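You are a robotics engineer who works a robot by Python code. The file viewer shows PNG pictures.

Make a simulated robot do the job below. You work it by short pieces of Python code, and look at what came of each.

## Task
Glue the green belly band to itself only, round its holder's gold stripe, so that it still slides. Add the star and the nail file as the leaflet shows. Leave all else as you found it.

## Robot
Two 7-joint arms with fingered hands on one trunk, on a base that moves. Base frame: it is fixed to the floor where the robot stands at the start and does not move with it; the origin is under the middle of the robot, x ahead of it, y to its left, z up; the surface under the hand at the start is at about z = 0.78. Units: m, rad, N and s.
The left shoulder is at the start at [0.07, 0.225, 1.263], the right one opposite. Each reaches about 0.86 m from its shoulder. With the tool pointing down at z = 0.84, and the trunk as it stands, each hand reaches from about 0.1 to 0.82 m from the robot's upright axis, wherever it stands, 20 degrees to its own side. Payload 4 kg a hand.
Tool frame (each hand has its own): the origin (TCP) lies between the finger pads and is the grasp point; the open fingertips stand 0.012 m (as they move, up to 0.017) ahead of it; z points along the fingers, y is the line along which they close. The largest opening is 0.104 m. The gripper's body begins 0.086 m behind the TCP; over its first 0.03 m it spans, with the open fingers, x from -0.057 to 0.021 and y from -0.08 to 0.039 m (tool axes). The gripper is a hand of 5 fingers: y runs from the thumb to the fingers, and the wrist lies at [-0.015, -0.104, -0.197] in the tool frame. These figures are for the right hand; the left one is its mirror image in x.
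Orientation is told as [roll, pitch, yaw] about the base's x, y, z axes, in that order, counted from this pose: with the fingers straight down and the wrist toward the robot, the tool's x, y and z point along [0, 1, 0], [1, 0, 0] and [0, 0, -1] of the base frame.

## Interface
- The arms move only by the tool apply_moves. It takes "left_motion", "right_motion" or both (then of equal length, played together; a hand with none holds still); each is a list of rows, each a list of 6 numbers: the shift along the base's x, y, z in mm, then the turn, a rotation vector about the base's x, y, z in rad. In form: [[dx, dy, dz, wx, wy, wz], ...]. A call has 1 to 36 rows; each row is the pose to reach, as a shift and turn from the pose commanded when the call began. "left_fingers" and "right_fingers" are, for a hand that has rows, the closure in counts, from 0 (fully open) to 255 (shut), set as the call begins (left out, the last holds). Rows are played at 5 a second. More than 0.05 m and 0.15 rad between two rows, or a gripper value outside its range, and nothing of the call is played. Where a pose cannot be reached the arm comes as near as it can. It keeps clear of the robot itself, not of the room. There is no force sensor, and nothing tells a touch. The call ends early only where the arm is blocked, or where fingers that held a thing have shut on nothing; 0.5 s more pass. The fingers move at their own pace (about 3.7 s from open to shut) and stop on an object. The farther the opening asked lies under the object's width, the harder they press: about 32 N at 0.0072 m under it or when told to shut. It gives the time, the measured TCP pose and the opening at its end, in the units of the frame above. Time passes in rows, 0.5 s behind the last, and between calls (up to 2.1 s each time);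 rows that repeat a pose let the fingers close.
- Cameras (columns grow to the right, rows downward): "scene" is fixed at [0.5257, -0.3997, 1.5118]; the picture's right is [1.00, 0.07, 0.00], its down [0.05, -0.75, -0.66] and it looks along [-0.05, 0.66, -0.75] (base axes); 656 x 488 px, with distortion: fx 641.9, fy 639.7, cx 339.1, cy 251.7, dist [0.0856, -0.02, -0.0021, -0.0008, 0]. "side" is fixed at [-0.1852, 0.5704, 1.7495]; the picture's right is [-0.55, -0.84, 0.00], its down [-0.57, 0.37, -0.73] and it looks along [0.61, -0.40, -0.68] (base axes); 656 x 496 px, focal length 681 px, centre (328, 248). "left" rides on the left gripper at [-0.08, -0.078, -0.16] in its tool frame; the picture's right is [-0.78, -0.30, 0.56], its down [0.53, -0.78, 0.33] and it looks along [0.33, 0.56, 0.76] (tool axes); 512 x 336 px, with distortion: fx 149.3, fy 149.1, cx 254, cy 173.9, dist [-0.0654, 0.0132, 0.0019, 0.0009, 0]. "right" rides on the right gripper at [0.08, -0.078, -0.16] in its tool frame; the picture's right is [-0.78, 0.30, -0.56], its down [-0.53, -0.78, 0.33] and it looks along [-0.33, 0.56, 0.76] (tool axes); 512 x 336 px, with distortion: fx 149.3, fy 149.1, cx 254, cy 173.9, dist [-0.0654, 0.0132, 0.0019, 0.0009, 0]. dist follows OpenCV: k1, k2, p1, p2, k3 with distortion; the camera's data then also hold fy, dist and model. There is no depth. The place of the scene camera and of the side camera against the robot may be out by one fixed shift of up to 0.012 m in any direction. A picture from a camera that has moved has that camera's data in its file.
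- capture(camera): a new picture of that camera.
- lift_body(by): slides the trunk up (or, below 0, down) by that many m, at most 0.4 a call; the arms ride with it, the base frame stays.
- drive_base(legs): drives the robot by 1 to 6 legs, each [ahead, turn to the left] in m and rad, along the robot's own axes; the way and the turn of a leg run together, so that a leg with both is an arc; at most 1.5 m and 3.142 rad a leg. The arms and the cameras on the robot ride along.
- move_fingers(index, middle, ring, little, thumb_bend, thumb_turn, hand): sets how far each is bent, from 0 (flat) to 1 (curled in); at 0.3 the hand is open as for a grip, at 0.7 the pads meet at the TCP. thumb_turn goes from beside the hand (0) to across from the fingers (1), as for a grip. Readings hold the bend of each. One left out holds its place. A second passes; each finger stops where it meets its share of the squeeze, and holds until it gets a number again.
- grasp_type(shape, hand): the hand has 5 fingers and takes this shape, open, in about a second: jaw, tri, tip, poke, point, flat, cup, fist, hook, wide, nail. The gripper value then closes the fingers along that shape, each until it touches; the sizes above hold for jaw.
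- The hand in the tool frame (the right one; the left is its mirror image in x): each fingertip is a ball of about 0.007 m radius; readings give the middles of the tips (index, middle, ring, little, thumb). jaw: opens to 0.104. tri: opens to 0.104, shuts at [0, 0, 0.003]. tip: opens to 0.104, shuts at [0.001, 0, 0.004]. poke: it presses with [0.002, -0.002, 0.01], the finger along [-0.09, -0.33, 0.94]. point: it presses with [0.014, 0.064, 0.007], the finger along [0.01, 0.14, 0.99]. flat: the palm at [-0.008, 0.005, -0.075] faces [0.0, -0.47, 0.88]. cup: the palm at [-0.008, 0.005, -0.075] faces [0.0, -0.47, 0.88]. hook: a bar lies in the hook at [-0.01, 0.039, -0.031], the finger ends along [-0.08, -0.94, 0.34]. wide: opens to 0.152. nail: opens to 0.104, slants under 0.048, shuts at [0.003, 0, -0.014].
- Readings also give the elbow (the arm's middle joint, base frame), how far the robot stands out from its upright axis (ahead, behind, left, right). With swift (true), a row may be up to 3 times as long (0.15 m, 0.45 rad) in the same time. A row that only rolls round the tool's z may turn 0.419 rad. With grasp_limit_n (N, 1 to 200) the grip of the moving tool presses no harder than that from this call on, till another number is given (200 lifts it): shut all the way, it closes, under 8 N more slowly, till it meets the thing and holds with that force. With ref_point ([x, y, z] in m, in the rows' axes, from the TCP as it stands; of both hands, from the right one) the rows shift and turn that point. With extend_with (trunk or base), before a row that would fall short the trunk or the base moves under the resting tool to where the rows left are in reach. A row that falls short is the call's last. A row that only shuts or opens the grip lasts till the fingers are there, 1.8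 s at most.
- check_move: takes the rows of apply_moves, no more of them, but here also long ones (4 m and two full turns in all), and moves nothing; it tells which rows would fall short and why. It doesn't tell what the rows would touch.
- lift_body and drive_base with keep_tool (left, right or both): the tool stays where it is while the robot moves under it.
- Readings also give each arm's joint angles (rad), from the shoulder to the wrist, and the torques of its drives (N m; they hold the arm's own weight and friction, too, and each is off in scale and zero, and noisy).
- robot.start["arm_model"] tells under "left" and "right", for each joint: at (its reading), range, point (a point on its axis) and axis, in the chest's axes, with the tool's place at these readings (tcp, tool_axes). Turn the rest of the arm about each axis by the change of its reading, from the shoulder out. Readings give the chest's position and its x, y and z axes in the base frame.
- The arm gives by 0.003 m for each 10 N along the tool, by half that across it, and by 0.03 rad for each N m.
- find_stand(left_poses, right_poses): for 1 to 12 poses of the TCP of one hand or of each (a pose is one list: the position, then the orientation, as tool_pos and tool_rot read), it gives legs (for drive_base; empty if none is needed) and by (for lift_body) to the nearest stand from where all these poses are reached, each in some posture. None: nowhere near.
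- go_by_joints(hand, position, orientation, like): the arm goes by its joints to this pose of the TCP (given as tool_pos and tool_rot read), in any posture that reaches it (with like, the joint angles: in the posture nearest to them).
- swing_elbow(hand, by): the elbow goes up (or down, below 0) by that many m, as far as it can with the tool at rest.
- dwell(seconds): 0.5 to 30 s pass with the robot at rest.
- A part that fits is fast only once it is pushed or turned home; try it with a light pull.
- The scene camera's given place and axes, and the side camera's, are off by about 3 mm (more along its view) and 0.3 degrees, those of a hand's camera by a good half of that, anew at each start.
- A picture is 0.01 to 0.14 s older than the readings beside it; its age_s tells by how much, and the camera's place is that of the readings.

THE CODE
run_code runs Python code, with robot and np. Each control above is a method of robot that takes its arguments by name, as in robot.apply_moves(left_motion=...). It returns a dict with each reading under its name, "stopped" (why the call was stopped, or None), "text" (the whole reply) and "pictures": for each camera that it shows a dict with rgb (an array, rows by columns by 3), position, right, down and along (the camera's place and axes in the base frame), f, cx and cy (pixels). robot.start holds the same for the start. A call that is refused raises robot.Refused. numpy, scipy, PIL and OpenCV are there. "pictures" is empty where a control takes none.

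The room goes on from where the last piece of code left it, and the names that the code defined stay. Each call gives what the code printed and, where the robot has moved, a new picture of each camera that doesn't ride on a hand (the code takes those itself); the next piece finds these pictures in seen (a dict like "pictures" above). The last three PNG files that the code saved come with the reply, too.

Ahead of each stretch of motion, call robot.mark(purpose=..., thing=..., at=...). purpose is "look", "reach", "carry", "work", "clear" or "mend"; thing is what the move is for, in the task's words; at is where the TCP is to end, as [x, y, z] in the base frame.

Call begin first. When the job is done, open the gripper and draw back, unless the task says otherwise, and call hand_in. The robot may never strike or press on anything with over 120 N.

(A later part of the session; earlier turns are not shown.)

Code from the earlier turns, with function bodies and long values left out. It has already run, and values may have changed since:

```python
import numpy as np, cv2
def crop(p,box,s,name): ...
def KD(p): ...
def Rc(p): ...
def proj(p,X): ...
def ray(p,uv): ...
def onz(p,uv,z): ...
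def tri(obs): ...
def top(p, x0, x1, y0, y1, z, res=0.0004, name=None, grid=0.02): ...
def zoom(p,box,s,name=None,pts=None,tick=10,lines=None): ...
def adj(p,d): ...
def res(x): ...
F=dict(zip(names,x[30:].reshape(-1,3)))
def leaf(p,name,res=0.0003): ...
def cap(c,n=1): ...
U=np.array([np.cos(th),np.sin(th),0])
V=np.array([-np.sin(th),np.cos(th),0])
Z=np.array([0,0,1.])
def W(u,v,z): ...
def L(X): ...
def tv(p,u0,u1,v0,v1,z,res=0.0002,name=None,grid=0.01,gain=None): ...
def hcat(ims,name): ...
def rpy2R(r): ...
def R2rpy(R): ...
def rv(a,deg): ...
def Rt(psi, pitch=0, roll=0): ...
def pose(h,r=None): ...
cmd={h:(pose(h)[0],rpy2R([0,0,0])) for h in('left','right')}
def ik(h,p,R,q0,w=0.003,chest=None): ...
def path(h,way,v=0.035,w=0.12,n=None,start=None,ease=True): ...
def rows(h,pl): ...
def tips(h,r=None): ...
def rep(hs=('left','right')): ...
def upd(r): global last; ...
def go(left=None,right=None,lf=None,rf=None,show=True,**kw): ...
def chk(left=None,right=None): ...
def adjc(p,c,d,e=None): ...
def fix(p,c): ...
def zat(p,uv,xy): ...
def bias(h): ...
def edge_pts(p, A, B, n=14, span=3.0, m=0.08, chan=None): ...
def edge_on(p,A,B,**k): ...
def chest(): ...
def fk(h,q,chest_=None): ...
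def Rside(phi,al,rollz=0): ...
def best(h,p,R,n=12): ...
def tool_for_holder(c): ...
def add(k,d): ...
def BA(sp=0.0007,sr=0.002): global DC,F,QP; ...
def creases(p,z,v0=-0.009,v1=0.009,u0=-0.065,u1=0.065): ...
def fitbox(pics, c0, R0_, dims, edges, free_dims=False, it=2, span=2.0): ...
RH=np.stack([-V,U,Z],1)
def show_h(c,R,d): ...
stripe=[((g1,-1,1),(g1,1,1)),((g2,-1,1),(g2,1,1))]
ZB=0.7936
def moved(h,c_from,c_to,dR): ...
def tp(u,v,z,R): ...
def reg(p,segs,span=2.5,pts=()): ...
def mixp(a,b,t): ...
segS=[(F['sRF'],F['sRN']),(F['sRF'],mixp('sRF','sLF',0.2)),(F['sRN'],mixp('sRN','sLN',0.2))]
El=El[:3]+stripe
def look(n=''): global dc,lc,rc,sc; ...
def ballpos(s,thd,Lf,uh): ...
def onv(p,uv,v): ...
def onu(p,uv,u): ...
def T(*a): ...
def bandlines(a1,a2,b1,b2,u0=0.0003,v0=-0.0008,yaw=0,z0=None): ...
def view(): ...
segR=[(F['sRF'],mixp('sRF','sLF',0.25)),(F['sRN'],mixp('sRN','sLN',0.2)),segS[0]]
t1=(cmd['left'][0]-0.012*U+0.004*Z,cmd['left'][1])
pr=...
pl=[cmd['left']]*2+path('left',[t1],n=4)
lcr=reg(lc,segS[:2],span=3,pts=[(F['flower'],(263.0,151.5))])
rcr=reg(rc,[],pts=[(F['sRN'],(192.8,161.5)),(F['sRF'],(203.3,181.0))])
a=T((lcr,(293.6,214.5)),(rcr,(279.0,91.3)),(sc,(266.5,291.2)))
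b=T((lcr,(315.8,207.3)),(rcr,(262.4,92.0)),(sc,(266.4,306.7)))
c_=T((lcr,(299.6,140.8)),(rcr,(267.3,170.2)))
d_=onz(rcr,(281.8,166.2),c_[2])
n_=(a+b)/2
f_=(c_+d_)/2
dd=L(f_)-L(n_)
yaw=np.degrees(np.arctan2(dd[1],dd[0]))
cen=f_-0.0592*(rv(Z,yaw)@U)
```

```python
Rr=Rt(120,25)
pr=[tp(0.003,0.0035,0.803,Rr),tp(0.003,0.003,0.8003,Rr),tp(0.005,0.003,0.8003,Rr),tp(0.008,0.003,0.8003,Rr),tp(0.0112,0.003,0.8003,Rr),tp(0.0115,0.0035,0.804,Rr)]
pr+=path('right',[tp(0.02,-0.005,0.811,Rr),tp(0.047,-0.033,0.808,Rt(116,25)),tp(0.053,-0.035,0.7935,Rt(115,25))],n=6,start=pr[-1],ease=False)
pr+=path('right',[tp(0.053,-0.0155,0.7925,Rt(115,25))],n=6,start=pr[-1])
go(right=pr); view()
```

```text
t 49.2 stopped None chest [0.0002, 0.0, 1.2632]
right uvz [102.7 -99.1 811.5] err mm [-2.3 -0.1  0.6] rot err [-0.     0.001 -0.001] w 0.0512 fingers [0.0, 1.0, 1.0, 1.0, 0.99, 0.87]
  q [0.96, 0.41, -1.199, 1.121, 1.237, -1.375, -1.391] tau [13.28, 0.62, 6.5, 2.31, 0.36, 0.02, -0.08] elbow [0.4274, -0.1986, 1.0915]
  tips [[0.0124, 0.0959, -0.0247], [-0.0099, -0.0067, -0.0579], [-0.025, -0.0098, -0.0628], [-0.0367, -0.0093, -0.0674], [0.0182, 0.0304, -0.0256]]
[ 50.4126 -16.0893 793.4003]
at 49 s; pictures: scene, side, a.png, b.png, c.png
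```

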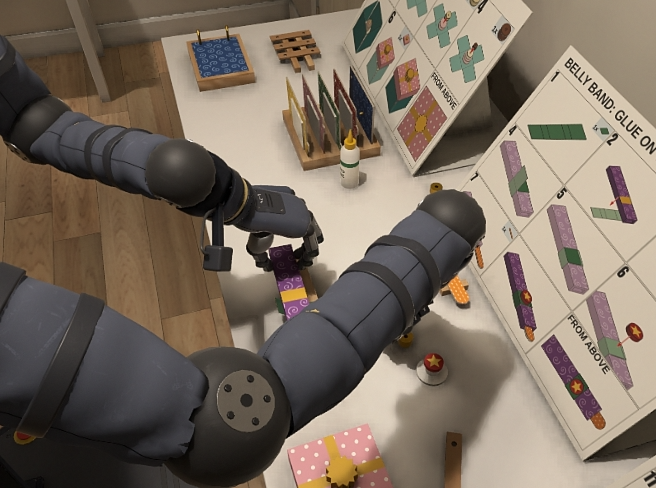

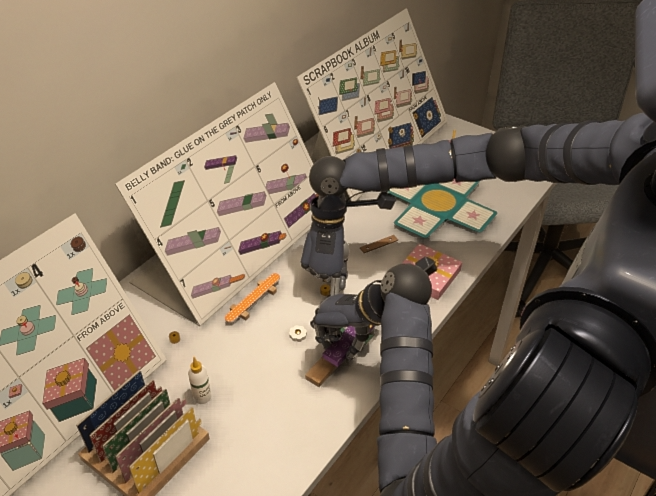

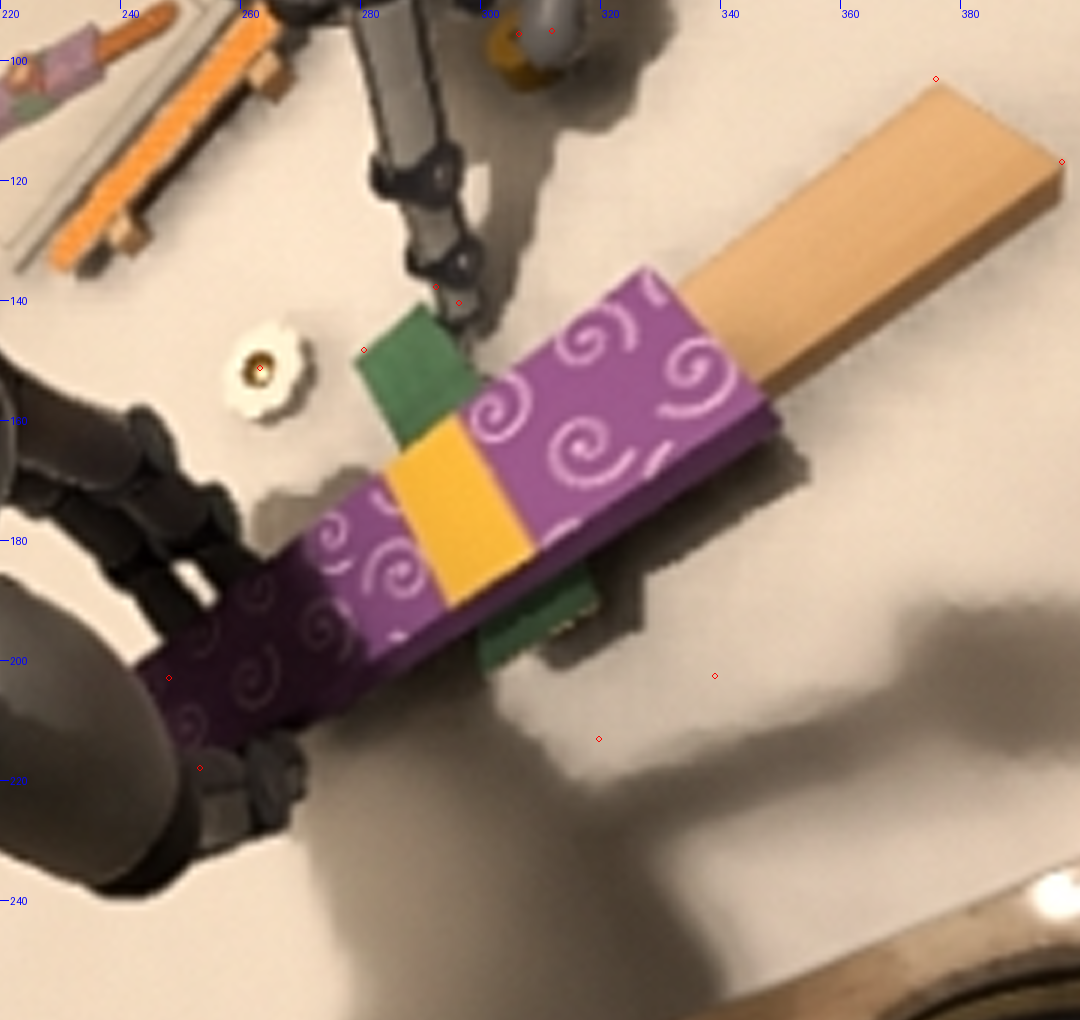

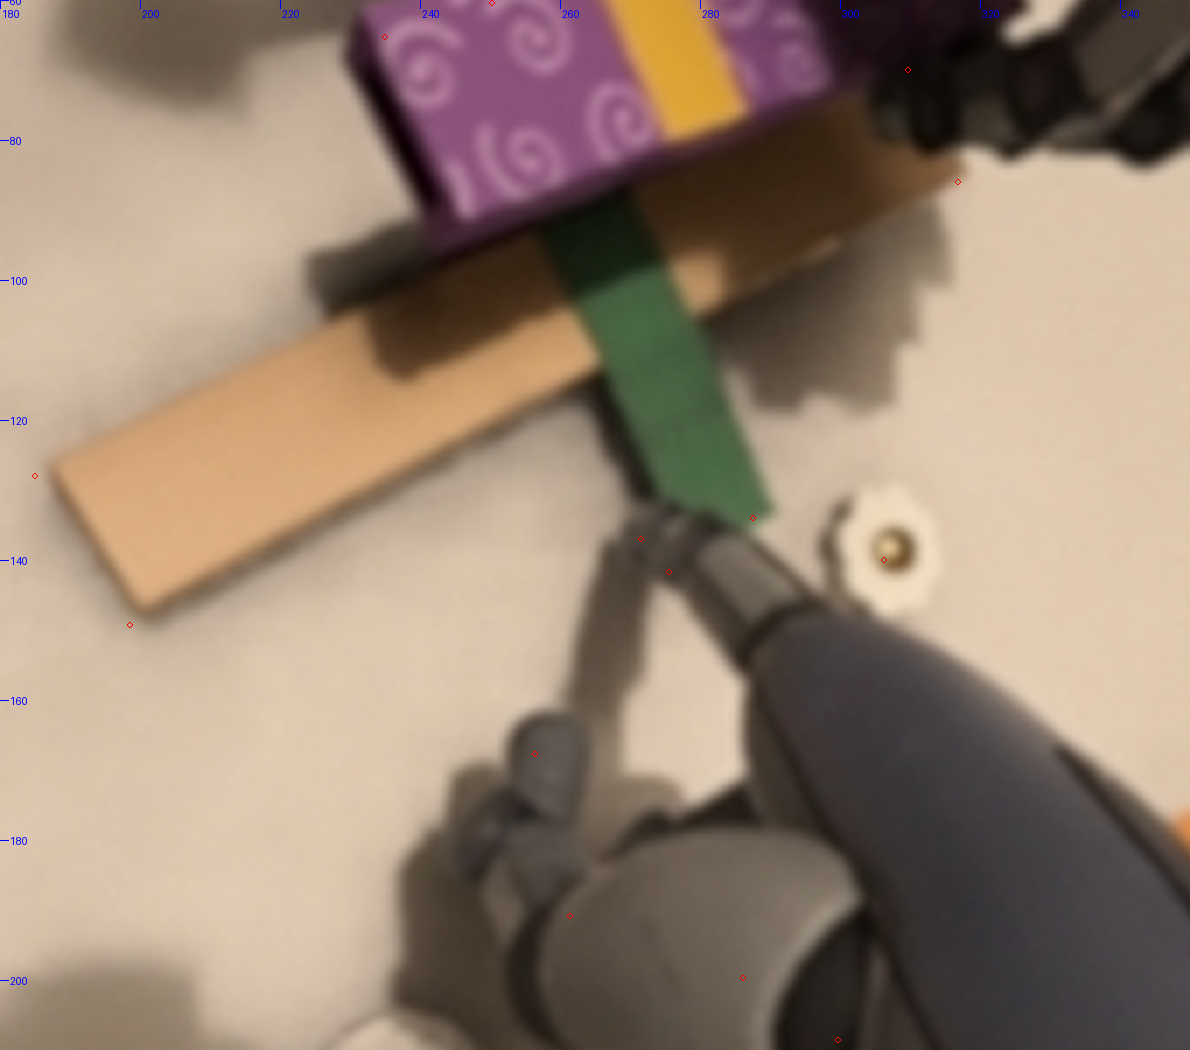

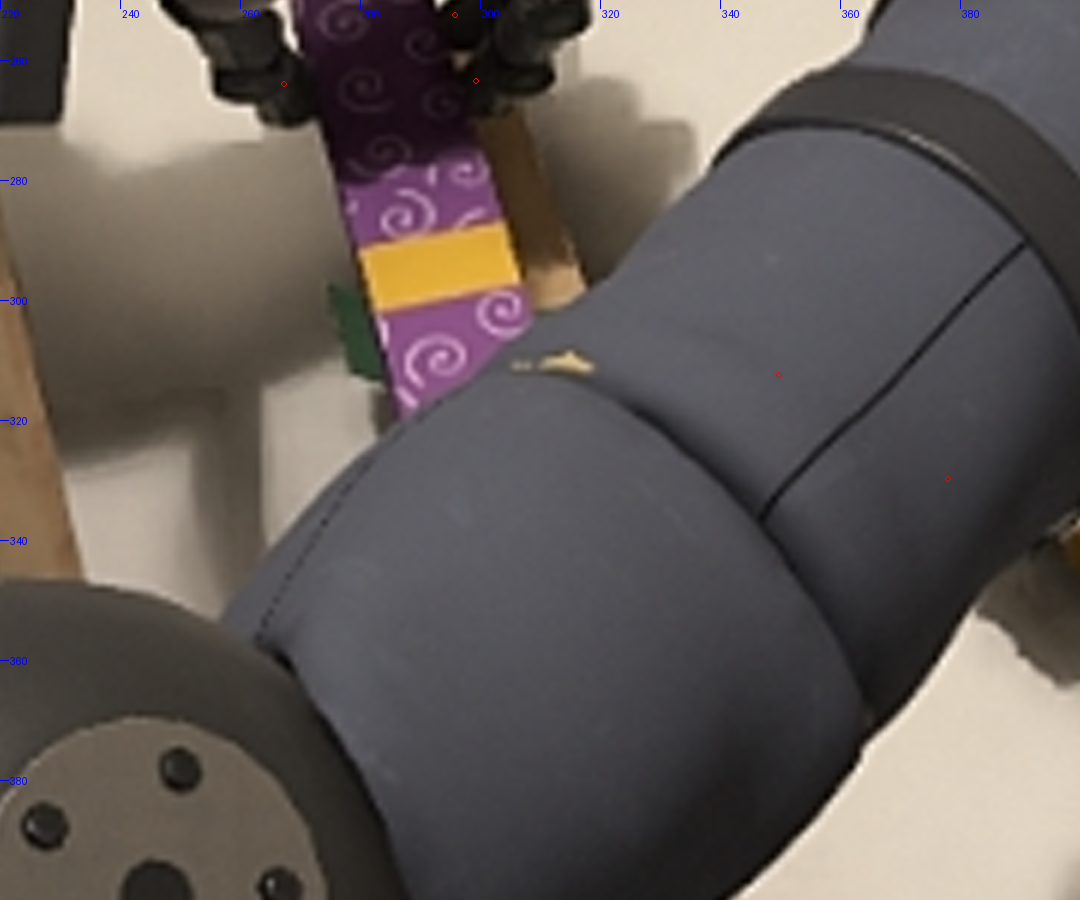

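```python
lcr=reg(lc,segS[:2],span=3,pts=[(F['flower'],(263.0,151.5))])
rcr=reg(rc,[],pts=[(F['sRN'],(187.3,126.0)),(F['sRF'],(200.5,147.6)),(F['flower'],(307.7,138.3)),(F['sLF'],(318.6,84.5))])
a=T((lcr,(300.5,202.8)),(sc,(274.4,296.8)))
b=T((lcr,(320.2,190.7)),(sc,(278.5,312.3)))
d_=T((lcr,(278.6,150.2)),(rcr,(291.0,133.2)))
c_=onz(lcr,(290.7,140.0),d_[2]); print(L(c_)*1000)
n_=(a+b)/2; f_=(c_+d_)/2; dd=L(f_)-L(n_); yaw=np.degrees(np.arctan2(dd[1],dd[0])); cen=f_-0.0592*(rv(Z,yaw)@U); print(yaw,L(cen)*1000)
print(creases(rcr,ZB,-0.004,0.012,0,0.06))
Es2=[((-0.3,1,1),(0.6,1,1)),((-1,-1,1),(-1,1,1)),((-0.3,-1,1),(0.8,-1,1))]+stripe
Er2=[((0,1,1),(1,1,1)),((0,-1,1),(1,-1,1)),((1,-1,1),(1,1,1))]+stripe
c,R,d=fitbox([sc,lcr,rcr],W(-0.0215,0.020,0.835),rv(V,4)@RH,[0.140,0.032,0.0116],[Es2,El,Er2],False,it=3); show_h(c,R,d); Hfit=(c,R,d)
def boxlines(c,R,d):
    f=lambda *a:c+R@(np.array(a)*d/2)
    return [[f(1,1,s),f(1,-1,s),f(-1,-1,s),f(-1,1,s),f(1,1,s)] for s in(1,-1)]
bl=bandlines(41,3,0,0,L(cen)[0],L(cen)[1],yaw)+boxlines(c,R,d)
zoom(rcr,(190,20,340,160),7,'a.png',lines=bl); zoom(lcr,(235,125,365,225),9,'b.png',lines=bl);zoom(dc,(290,290,400,400),9,'c.png',lines=bl)
```

```text
reg [ 0.0008  0.0002 -0.0009 -0.0003 -0.0002 -0.0002] 16 0.3329810470205565
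reg [ 0.0015 -0.0024 -0.0008 -0.0023 -0.0016 -0.0007] 0 1.0617327386420805
[-44.6  17.1 822.7] [array([-0.1, -0.1]), array([-0.1,  0.1])]
[-45.1  -9.  822.6] [array([-0.1, -0. ]), array([-0.,  0.])]
[ 62.6  17.2 789.9] [array([0.1, 0. ]), array([ 0.1, -0. ])]
[ 61.8597  -8.9414 789.9347]
0.05102190021412181 [  3.0133   4.0725 789.9347]
[20.2 34.2 57.9]
rms px 0.3983633112380699 180
centre [-21.8  19.4 835.9] dims [140.0014  32.0123  11.6   ] rot deg about U,V,Z [-1.3902  1.882  -1.949 ]
at 49 s; pictures: a.png, b.png, c.png
```

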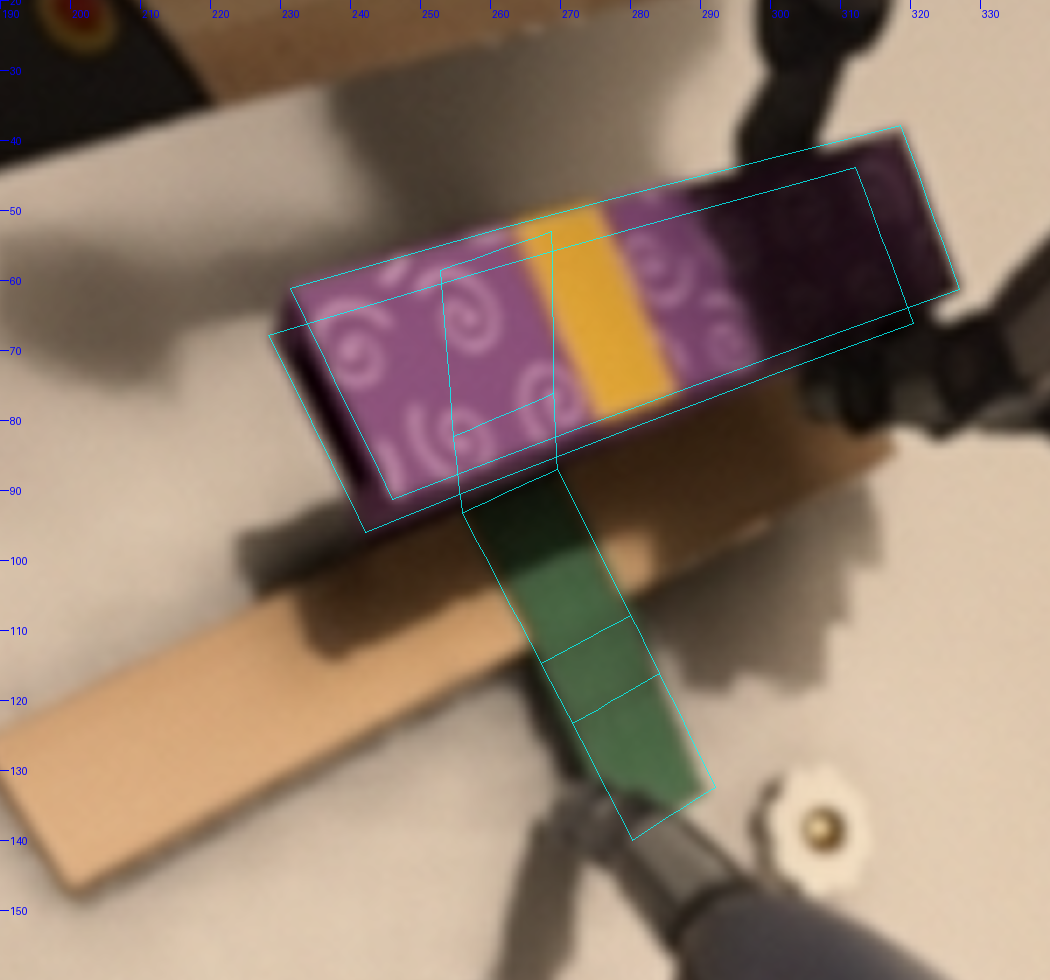

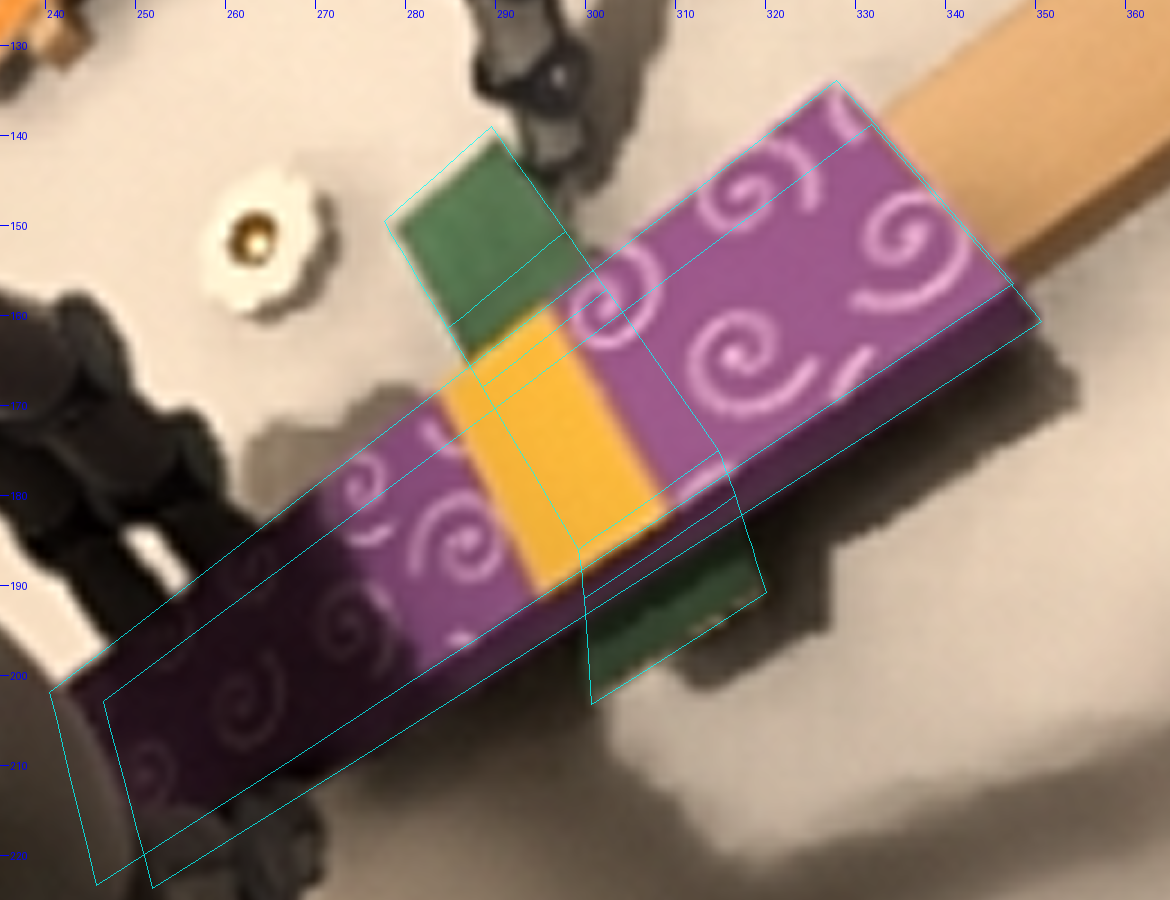

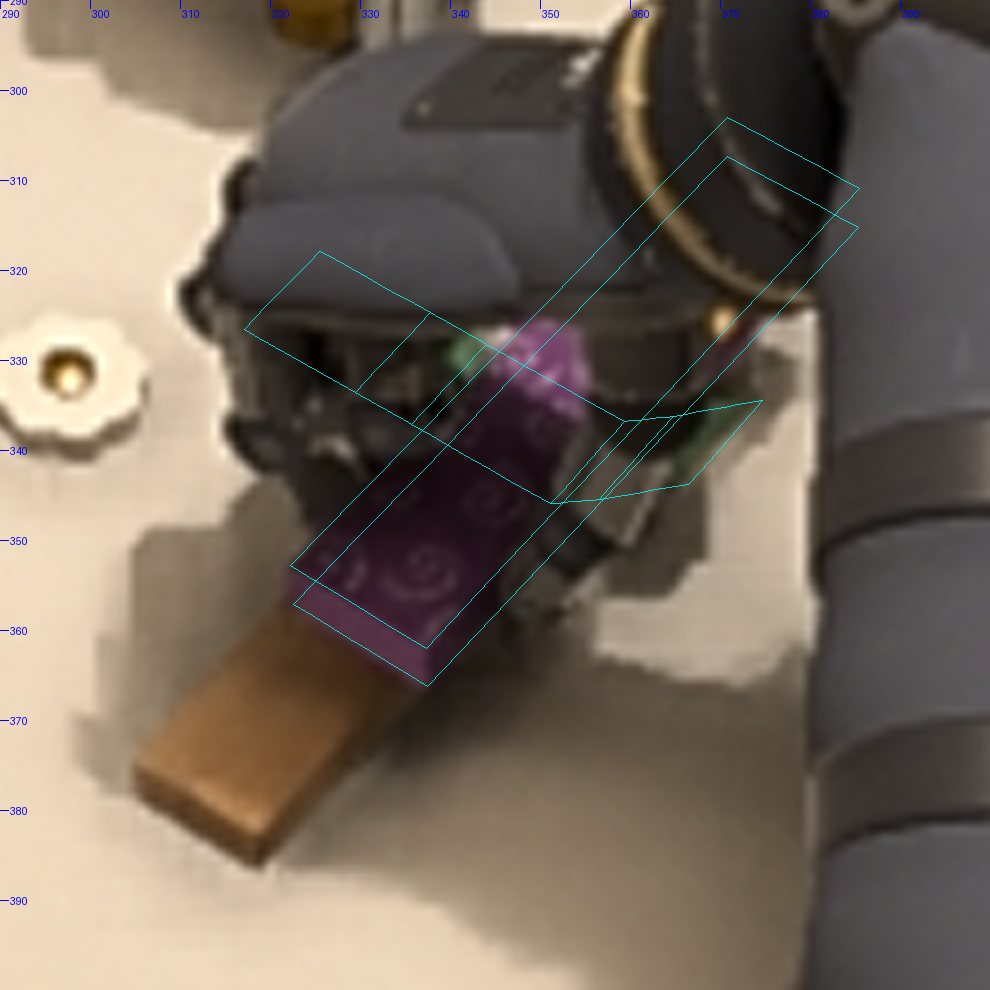

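```python
BU,BV=0.0031,0.0041
dR=rv(U,1.0)@rv(V,-2.5)@rv(Z,1.9)
t1=moved('left',Hfit[0],W(BU-0.002,BV+0.02,0.820),dR)
t2=moved('left',Hfit[0],W(BU,BV+0.02,0.8026),dR)
robot.mark(purpose='mend',thing='holder',at=list(map(float,t2[0]-0.003*Z)))
pr=path('right',[tp(0.056,-0.022,0.7935,Rt(117,24)),tp(0.077,-0.021,0.7945,Rt(124,21)),tp(0.080,-0.002,0.792,Rt(130,19))],n=9)
pl=path('left',[t1,t2],n=9)
go(left=pl,right=pr); view()
```

```text
t 51.5 stopped None chest [0.0003, 0.0002, 1.2632]
left uvz [  4.4  66.7 806. ] err mm [ 0.9 -0.7 -1.3] rot err [-0.006 -0.001  0.002] w 0.0269 tri [0.61, 0.61, 1.0, 1.0, 0.58, 1.0]
  q [0.274, 0.061, -0.92, 1.684, -0.382, -1.494, 0.859] tau [9.22, -5.1, 1.2, 6.09, -0.67, 0.4, -0.05] elbow [0.0746, 0.2747, 0.9489]
  tips [[-0.0078, 0.0192, 0.004], [0.0095, 0.019, 0.0035], [0.0253, -0.0041, -0.0645], [0.037, -0.0049, -0.0698], [-0.0009, -0.023, 0.0031]]
right uvz [151.9 -69.6 798.4] err mm [-0.8  0.7 -1.7] rot err [-0.     0.002  0.006] w 0.0512 fingers [0.0, 1.0, 1.0, 1.0, 0.99, 0.87]
  q [1.073, 0.115, -1.169, 0.515, 1.339, -1.412, -1.96] tau [14.42, 0.2, 3.65, 2.5, 0.42, -0.29, 0.02] elbow [0.4255, -0.0941, 1.111]
  tips [[0.0124, 0.0959, -0.0247], [-0.0099, -0.0067, -0.0579], [-0.025, -0.0098, -0.0628], [-0.0367, -0.0093, -0.0674], [0.0182, 0.0304, -0.0256]]
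[ 78.5555  -2.3785 790.7032]
at 51 s; pictures: scene, side, a.png, b.png, c.png
```

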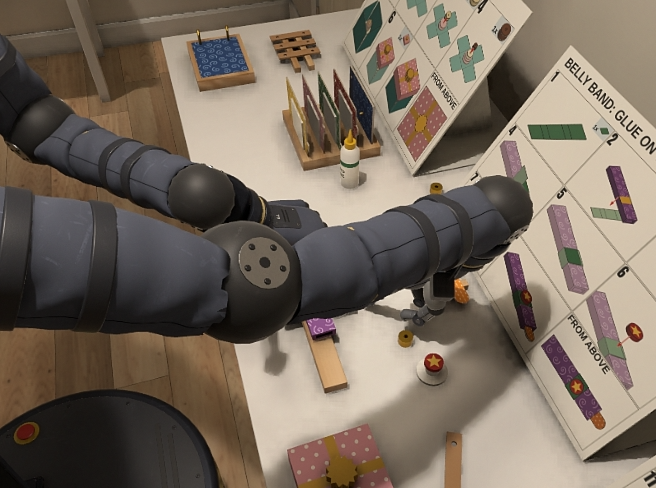

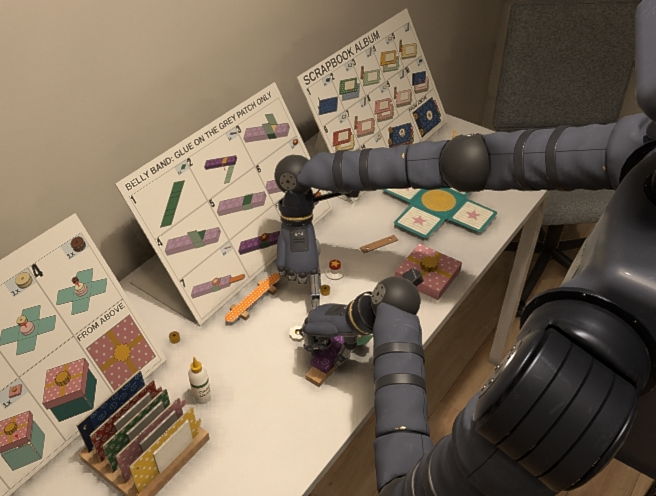

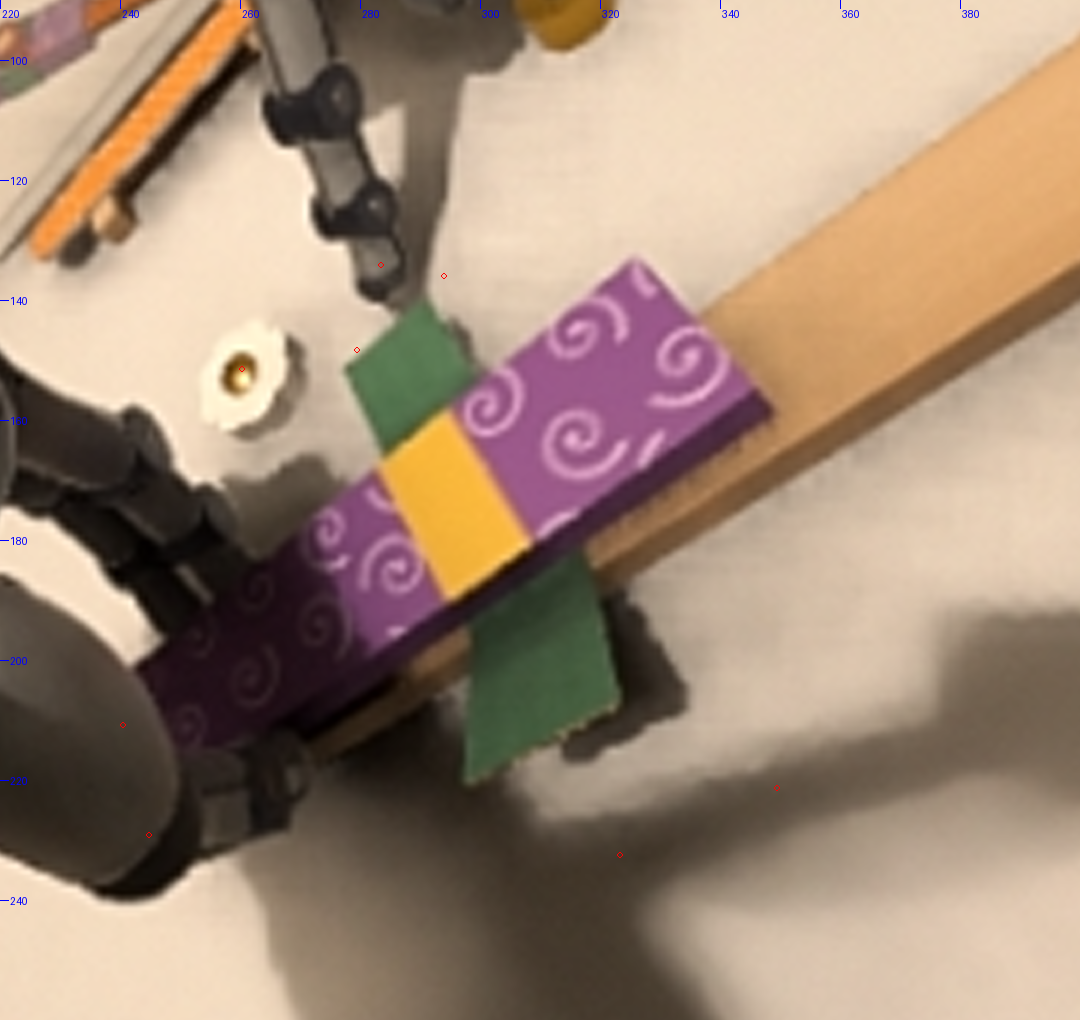

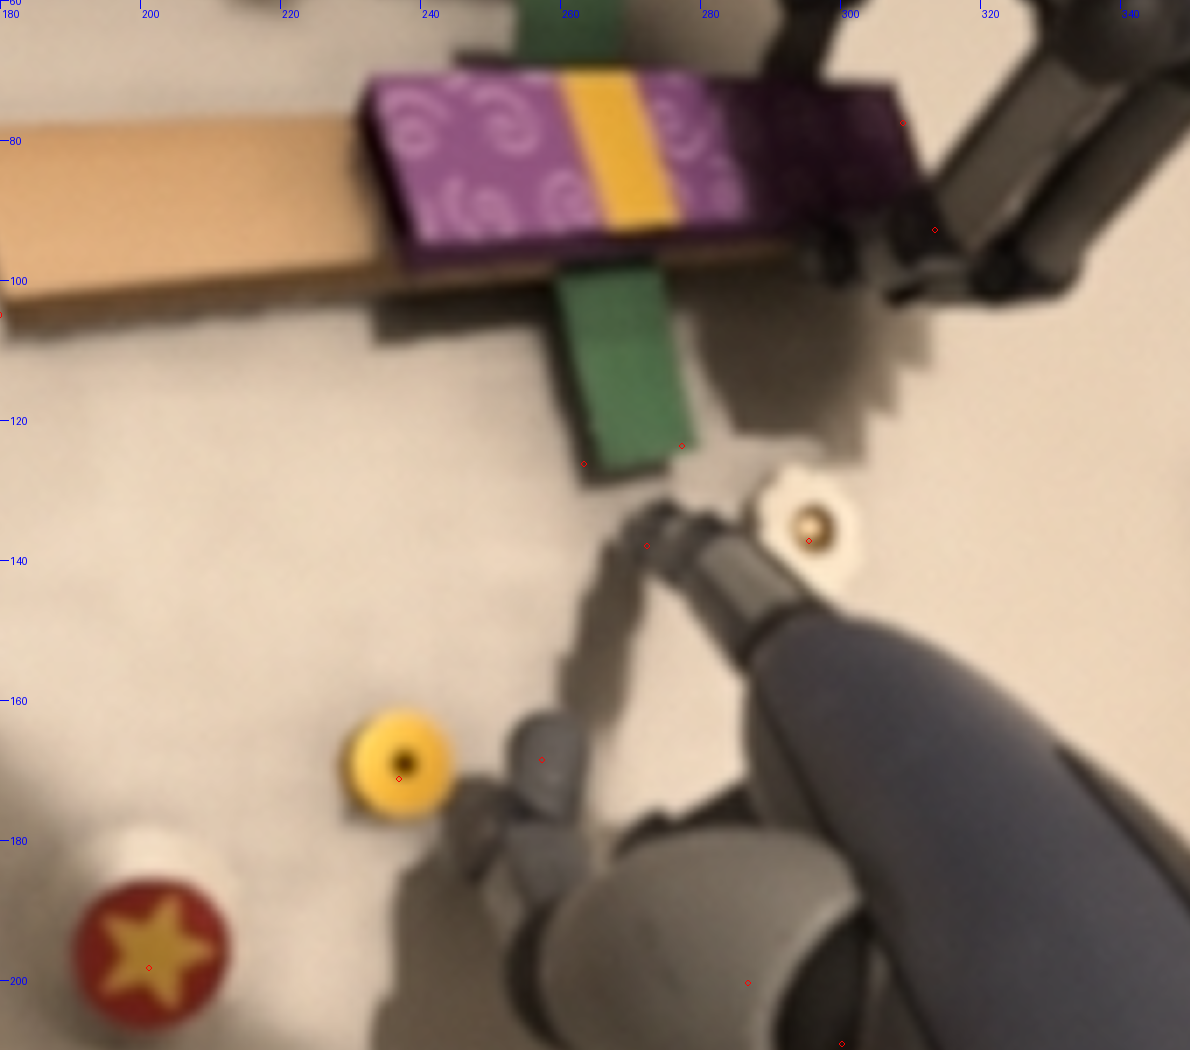

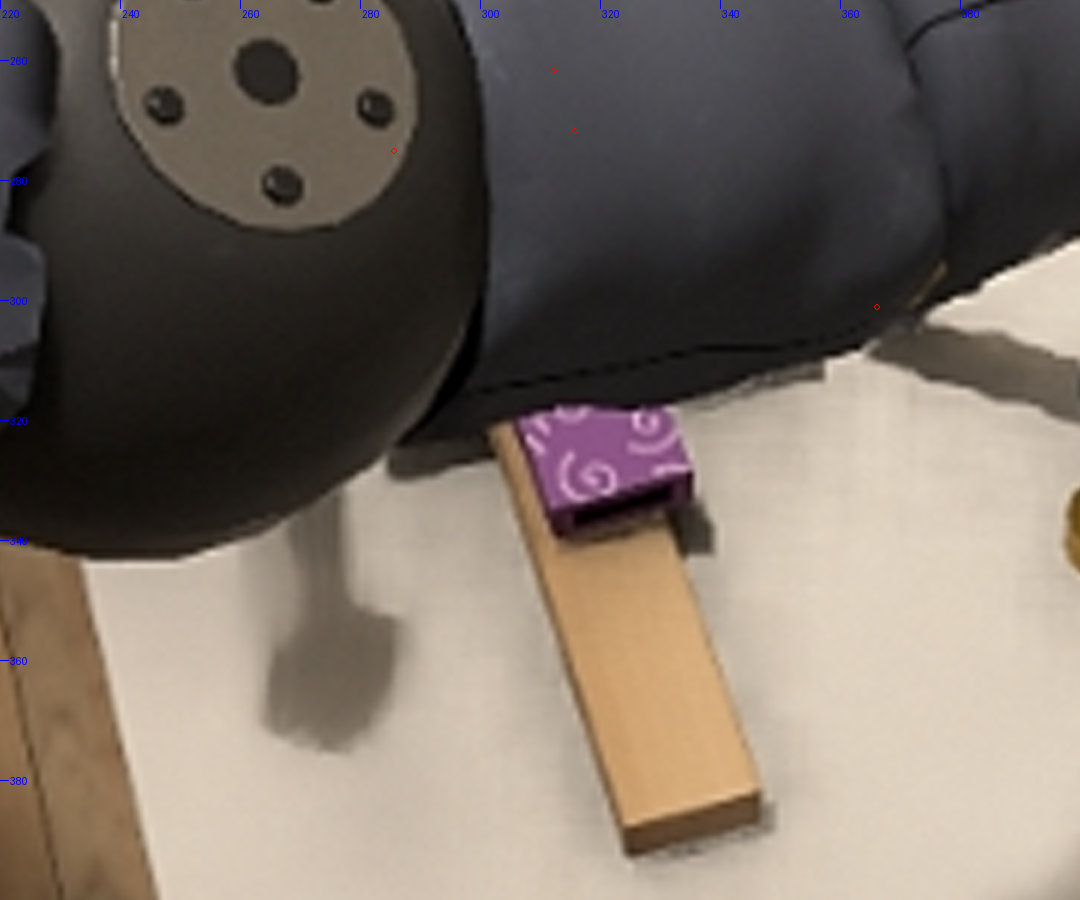

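```python
lcr=reg(lc,segS[:2],span=3,pts=[(F['flower'],(259.8,152.1))])
rcr=reg(rc,[(mixp('sRN','sLN',0.03),mixp('sRN','sLN',0.25))],span=4,pts=[(F['bead'],(237.7,169.0)),(F['star'],(201.7,196.0)),(F['flower'],(296.3,135.5))])
a=T((lcr,(277.0,151.6)),(rcr,(279.8,124.0))); b=T((lcr,(290.6,139.5)),(rcr,(266.5,127.8)))
T((lcr,(325.8,132.7)),(rcr,(240.0,95.0)),(sc,(335.6,328.6))); T((lcr,(346.4,154.7)),(rcr,(233.0,70.5)),(sc,(312.2,334.4)))
T((lcr,(294.9,157.7)),(rcr,(267.0,93.2)));T((lcr,(282.8,167.4)),(rcr,(277.7,92.0)));T((lcr,(294.7,190.4)),(rcr,(270.5,70.0)));T((lcr,(309.0,180.2)),(rcr,(259.3,69.8)))
T((lcr,(282.6,140.3)),(rcr,(275.0,131.2)))
Es3=[((0.75,1,1),(1,1,1)),((1,-1,1),(1,1,1)),((0.7,-1,1),(1,-1,1))]
c,R,d=fitbox([sc,lcr,rcr],W(0.004,0.024,0.802),RH,[0.140,0.032,0.0116],[Es3,El,Er2+[((-1,-1,1),(-0.5,-1,1))]],False,it=3); show_h(c,R,d); Hfit=(c,R,d)
bl=bandlines(41,3,-3,0,BU,BV,0)+boxlines(c,R,d)
zoom(rcr,(190,20,340,160),7,'a.png',lines=bl); zoom(lcr,(235,125,365,225),9,'b.png',lines=bl);zoom(dc,(290,290,400,400),9,'c.png',lines=bl)
```

```text
reg [ 0.0018 -0.     -0.0007 -0.0017 -0.0004  0.0007] 16 0.6248417334941696
reg [ 0.0025 -0.0002 -0.0011 -0.0006 -0.0009 -0.0005] 8 0.7252036420914627
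[ 62.5  17.7 789.6] [array([ 0.2, -0. ]), array([ 0.1, -0. ])]
[ 64.1  -7.6 788.5] [array([ 0.2, -0. ]), array([0.2, 0. ])]
[ 21.5 -45.7 808.7] [array([ 0.5, -0. ]), array([0.2, 0.1]), array([ 0.1, -0.2])]
[-10.7 -45.9 809. ] [array([-0.7, -0.3]), array([-0.4,  0.1]), array([-0.4, -0. ])]
[ 21.5  -4.5 808.3] [array([-0.3,  0. ]), array([-0.2, -0. ])]
[ 21.1  13.8 808.7] [array([-0.5,  0. ]), array([-0.4,  0. ])]
[-12.   13.2 808.7] [array([-0.4,  0. ]), array([-0.3, -0. ])]
[-11.7  -5.8 809.2] [array([-0.,  0.]), array([-0., -0.])]
[ 71.9   2.9 790.5] [array([-0.5,  0. ]), array([-0.5, -0. ])]
rms px 0.41977880856901895 166
centre [  4.7  24.2 802.6] dims [140.0053  32.0134  11.6   ] rot deg about U,V,Z [-0.2859 -1.9023  0.231 ]
at 51 s; pictures: a.png, b.png, c.png
```

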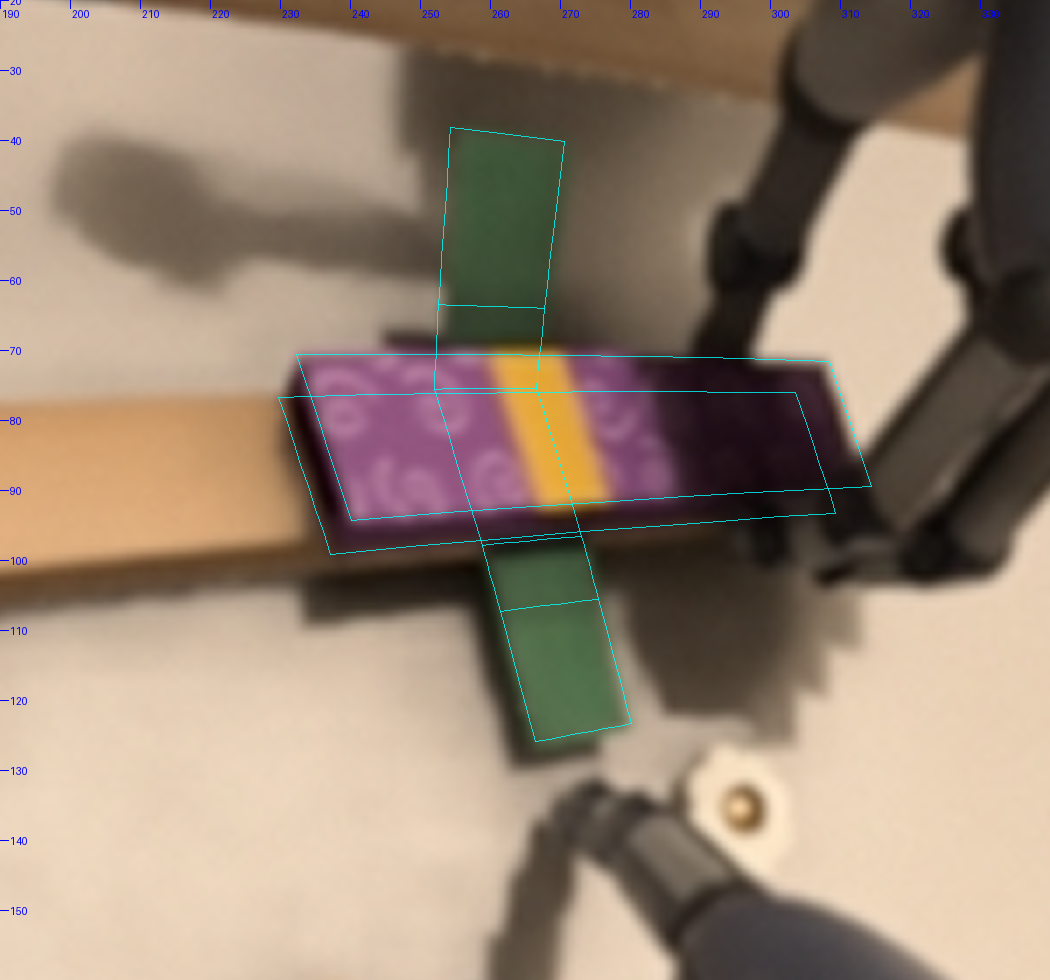

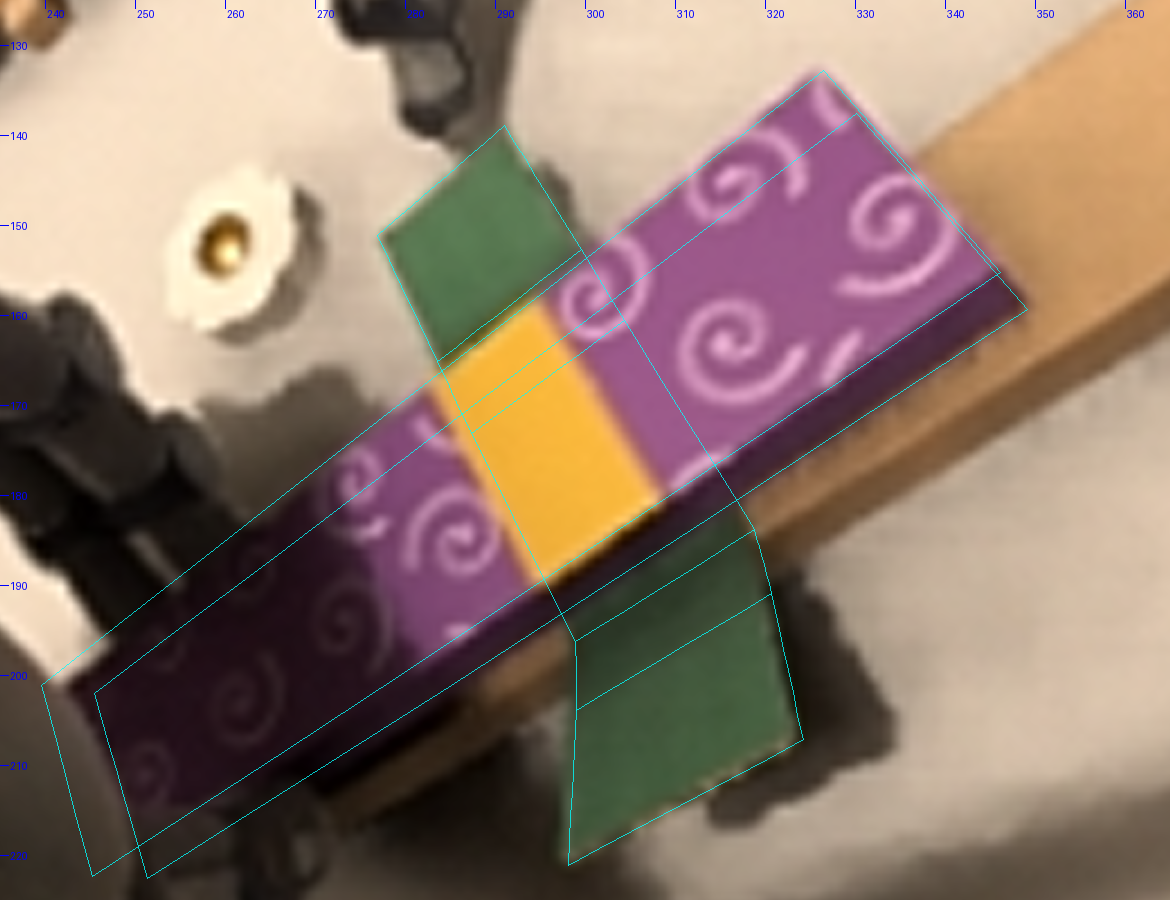

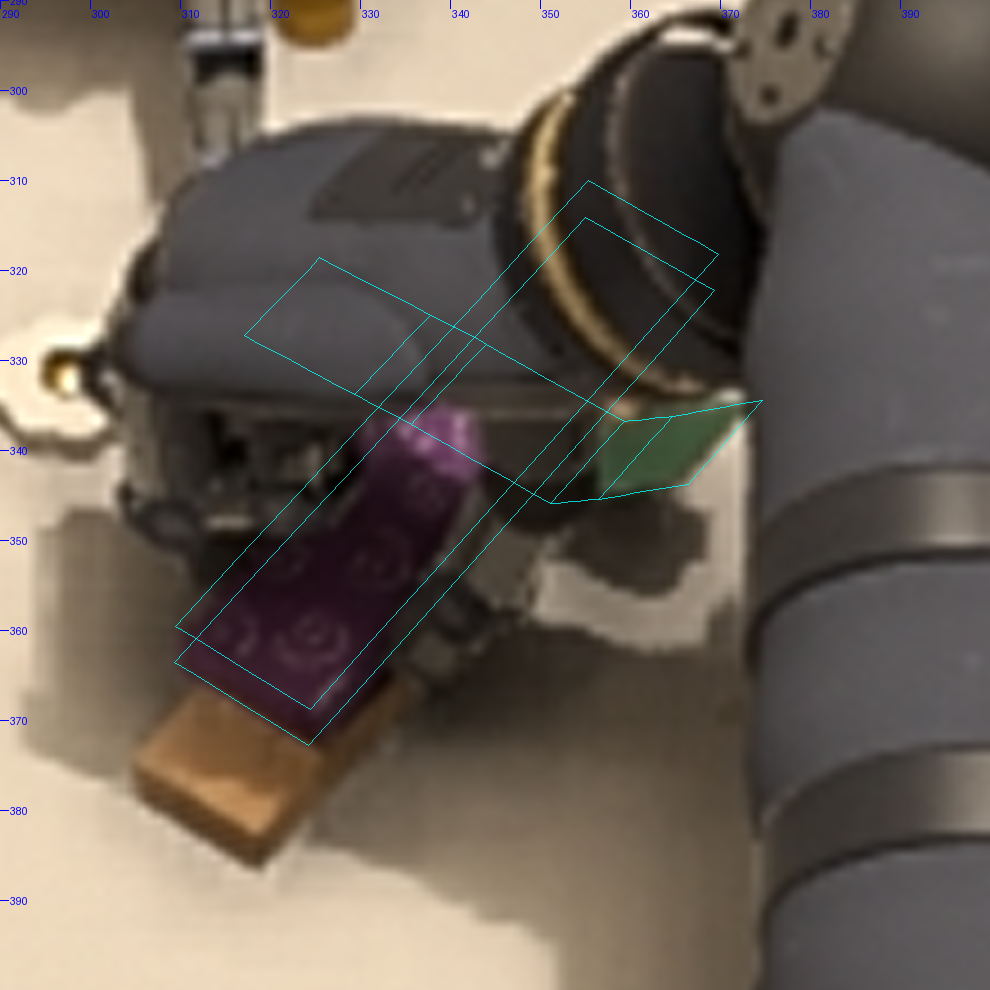

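```python
BU=0.0034
p0,R_=cmd['left']
go(left=[(p0-0.0010*U-0.0005*Z,R_),(p0-0.0015*U-0.002*Z,R_),(p0-0.0015*U-0.0036*Z,R_)],show=False)
p0,R_=cmd['left']
go(left=[cmd['left']]*3+path('left',[(p0+0.017*Z,R_)],n=4),lf=140)
view()
```

```text
t 55.0 stopped None chest [0.0007, 0.0009, 1.2631]
left uvz [  1.9  66.7 820.2] err mm [-0.1 -0.7 -0.5] rot err [-0.003 -0.002  0.002] w 0.0467 tri [0.52, 0.52, 0.95, 0.96, 0.52, 1.0]
  q [0.29, 0.066, -0.925, 1.724, -0.367, -1.538, 0.848] tau [9.0, -4.33, 1.43, 5.58, -0.64, 0.43, -0.1] elbow [0.081, 0.2779, 0.9478]
  tips [[-0.0079, 0.0306, 0.0045], [0.0088, 0.0301, 0.0032], [0.0254, -0.0072, -0.0563], [0.0357, -0.0087, -0.0622], [-0.0003, -0.0305, 0.0032]]
[ 77.8543  -2.6605 790.62  ]
at 55 s; pictures: scene, side, a.png, b.png, c.png
```

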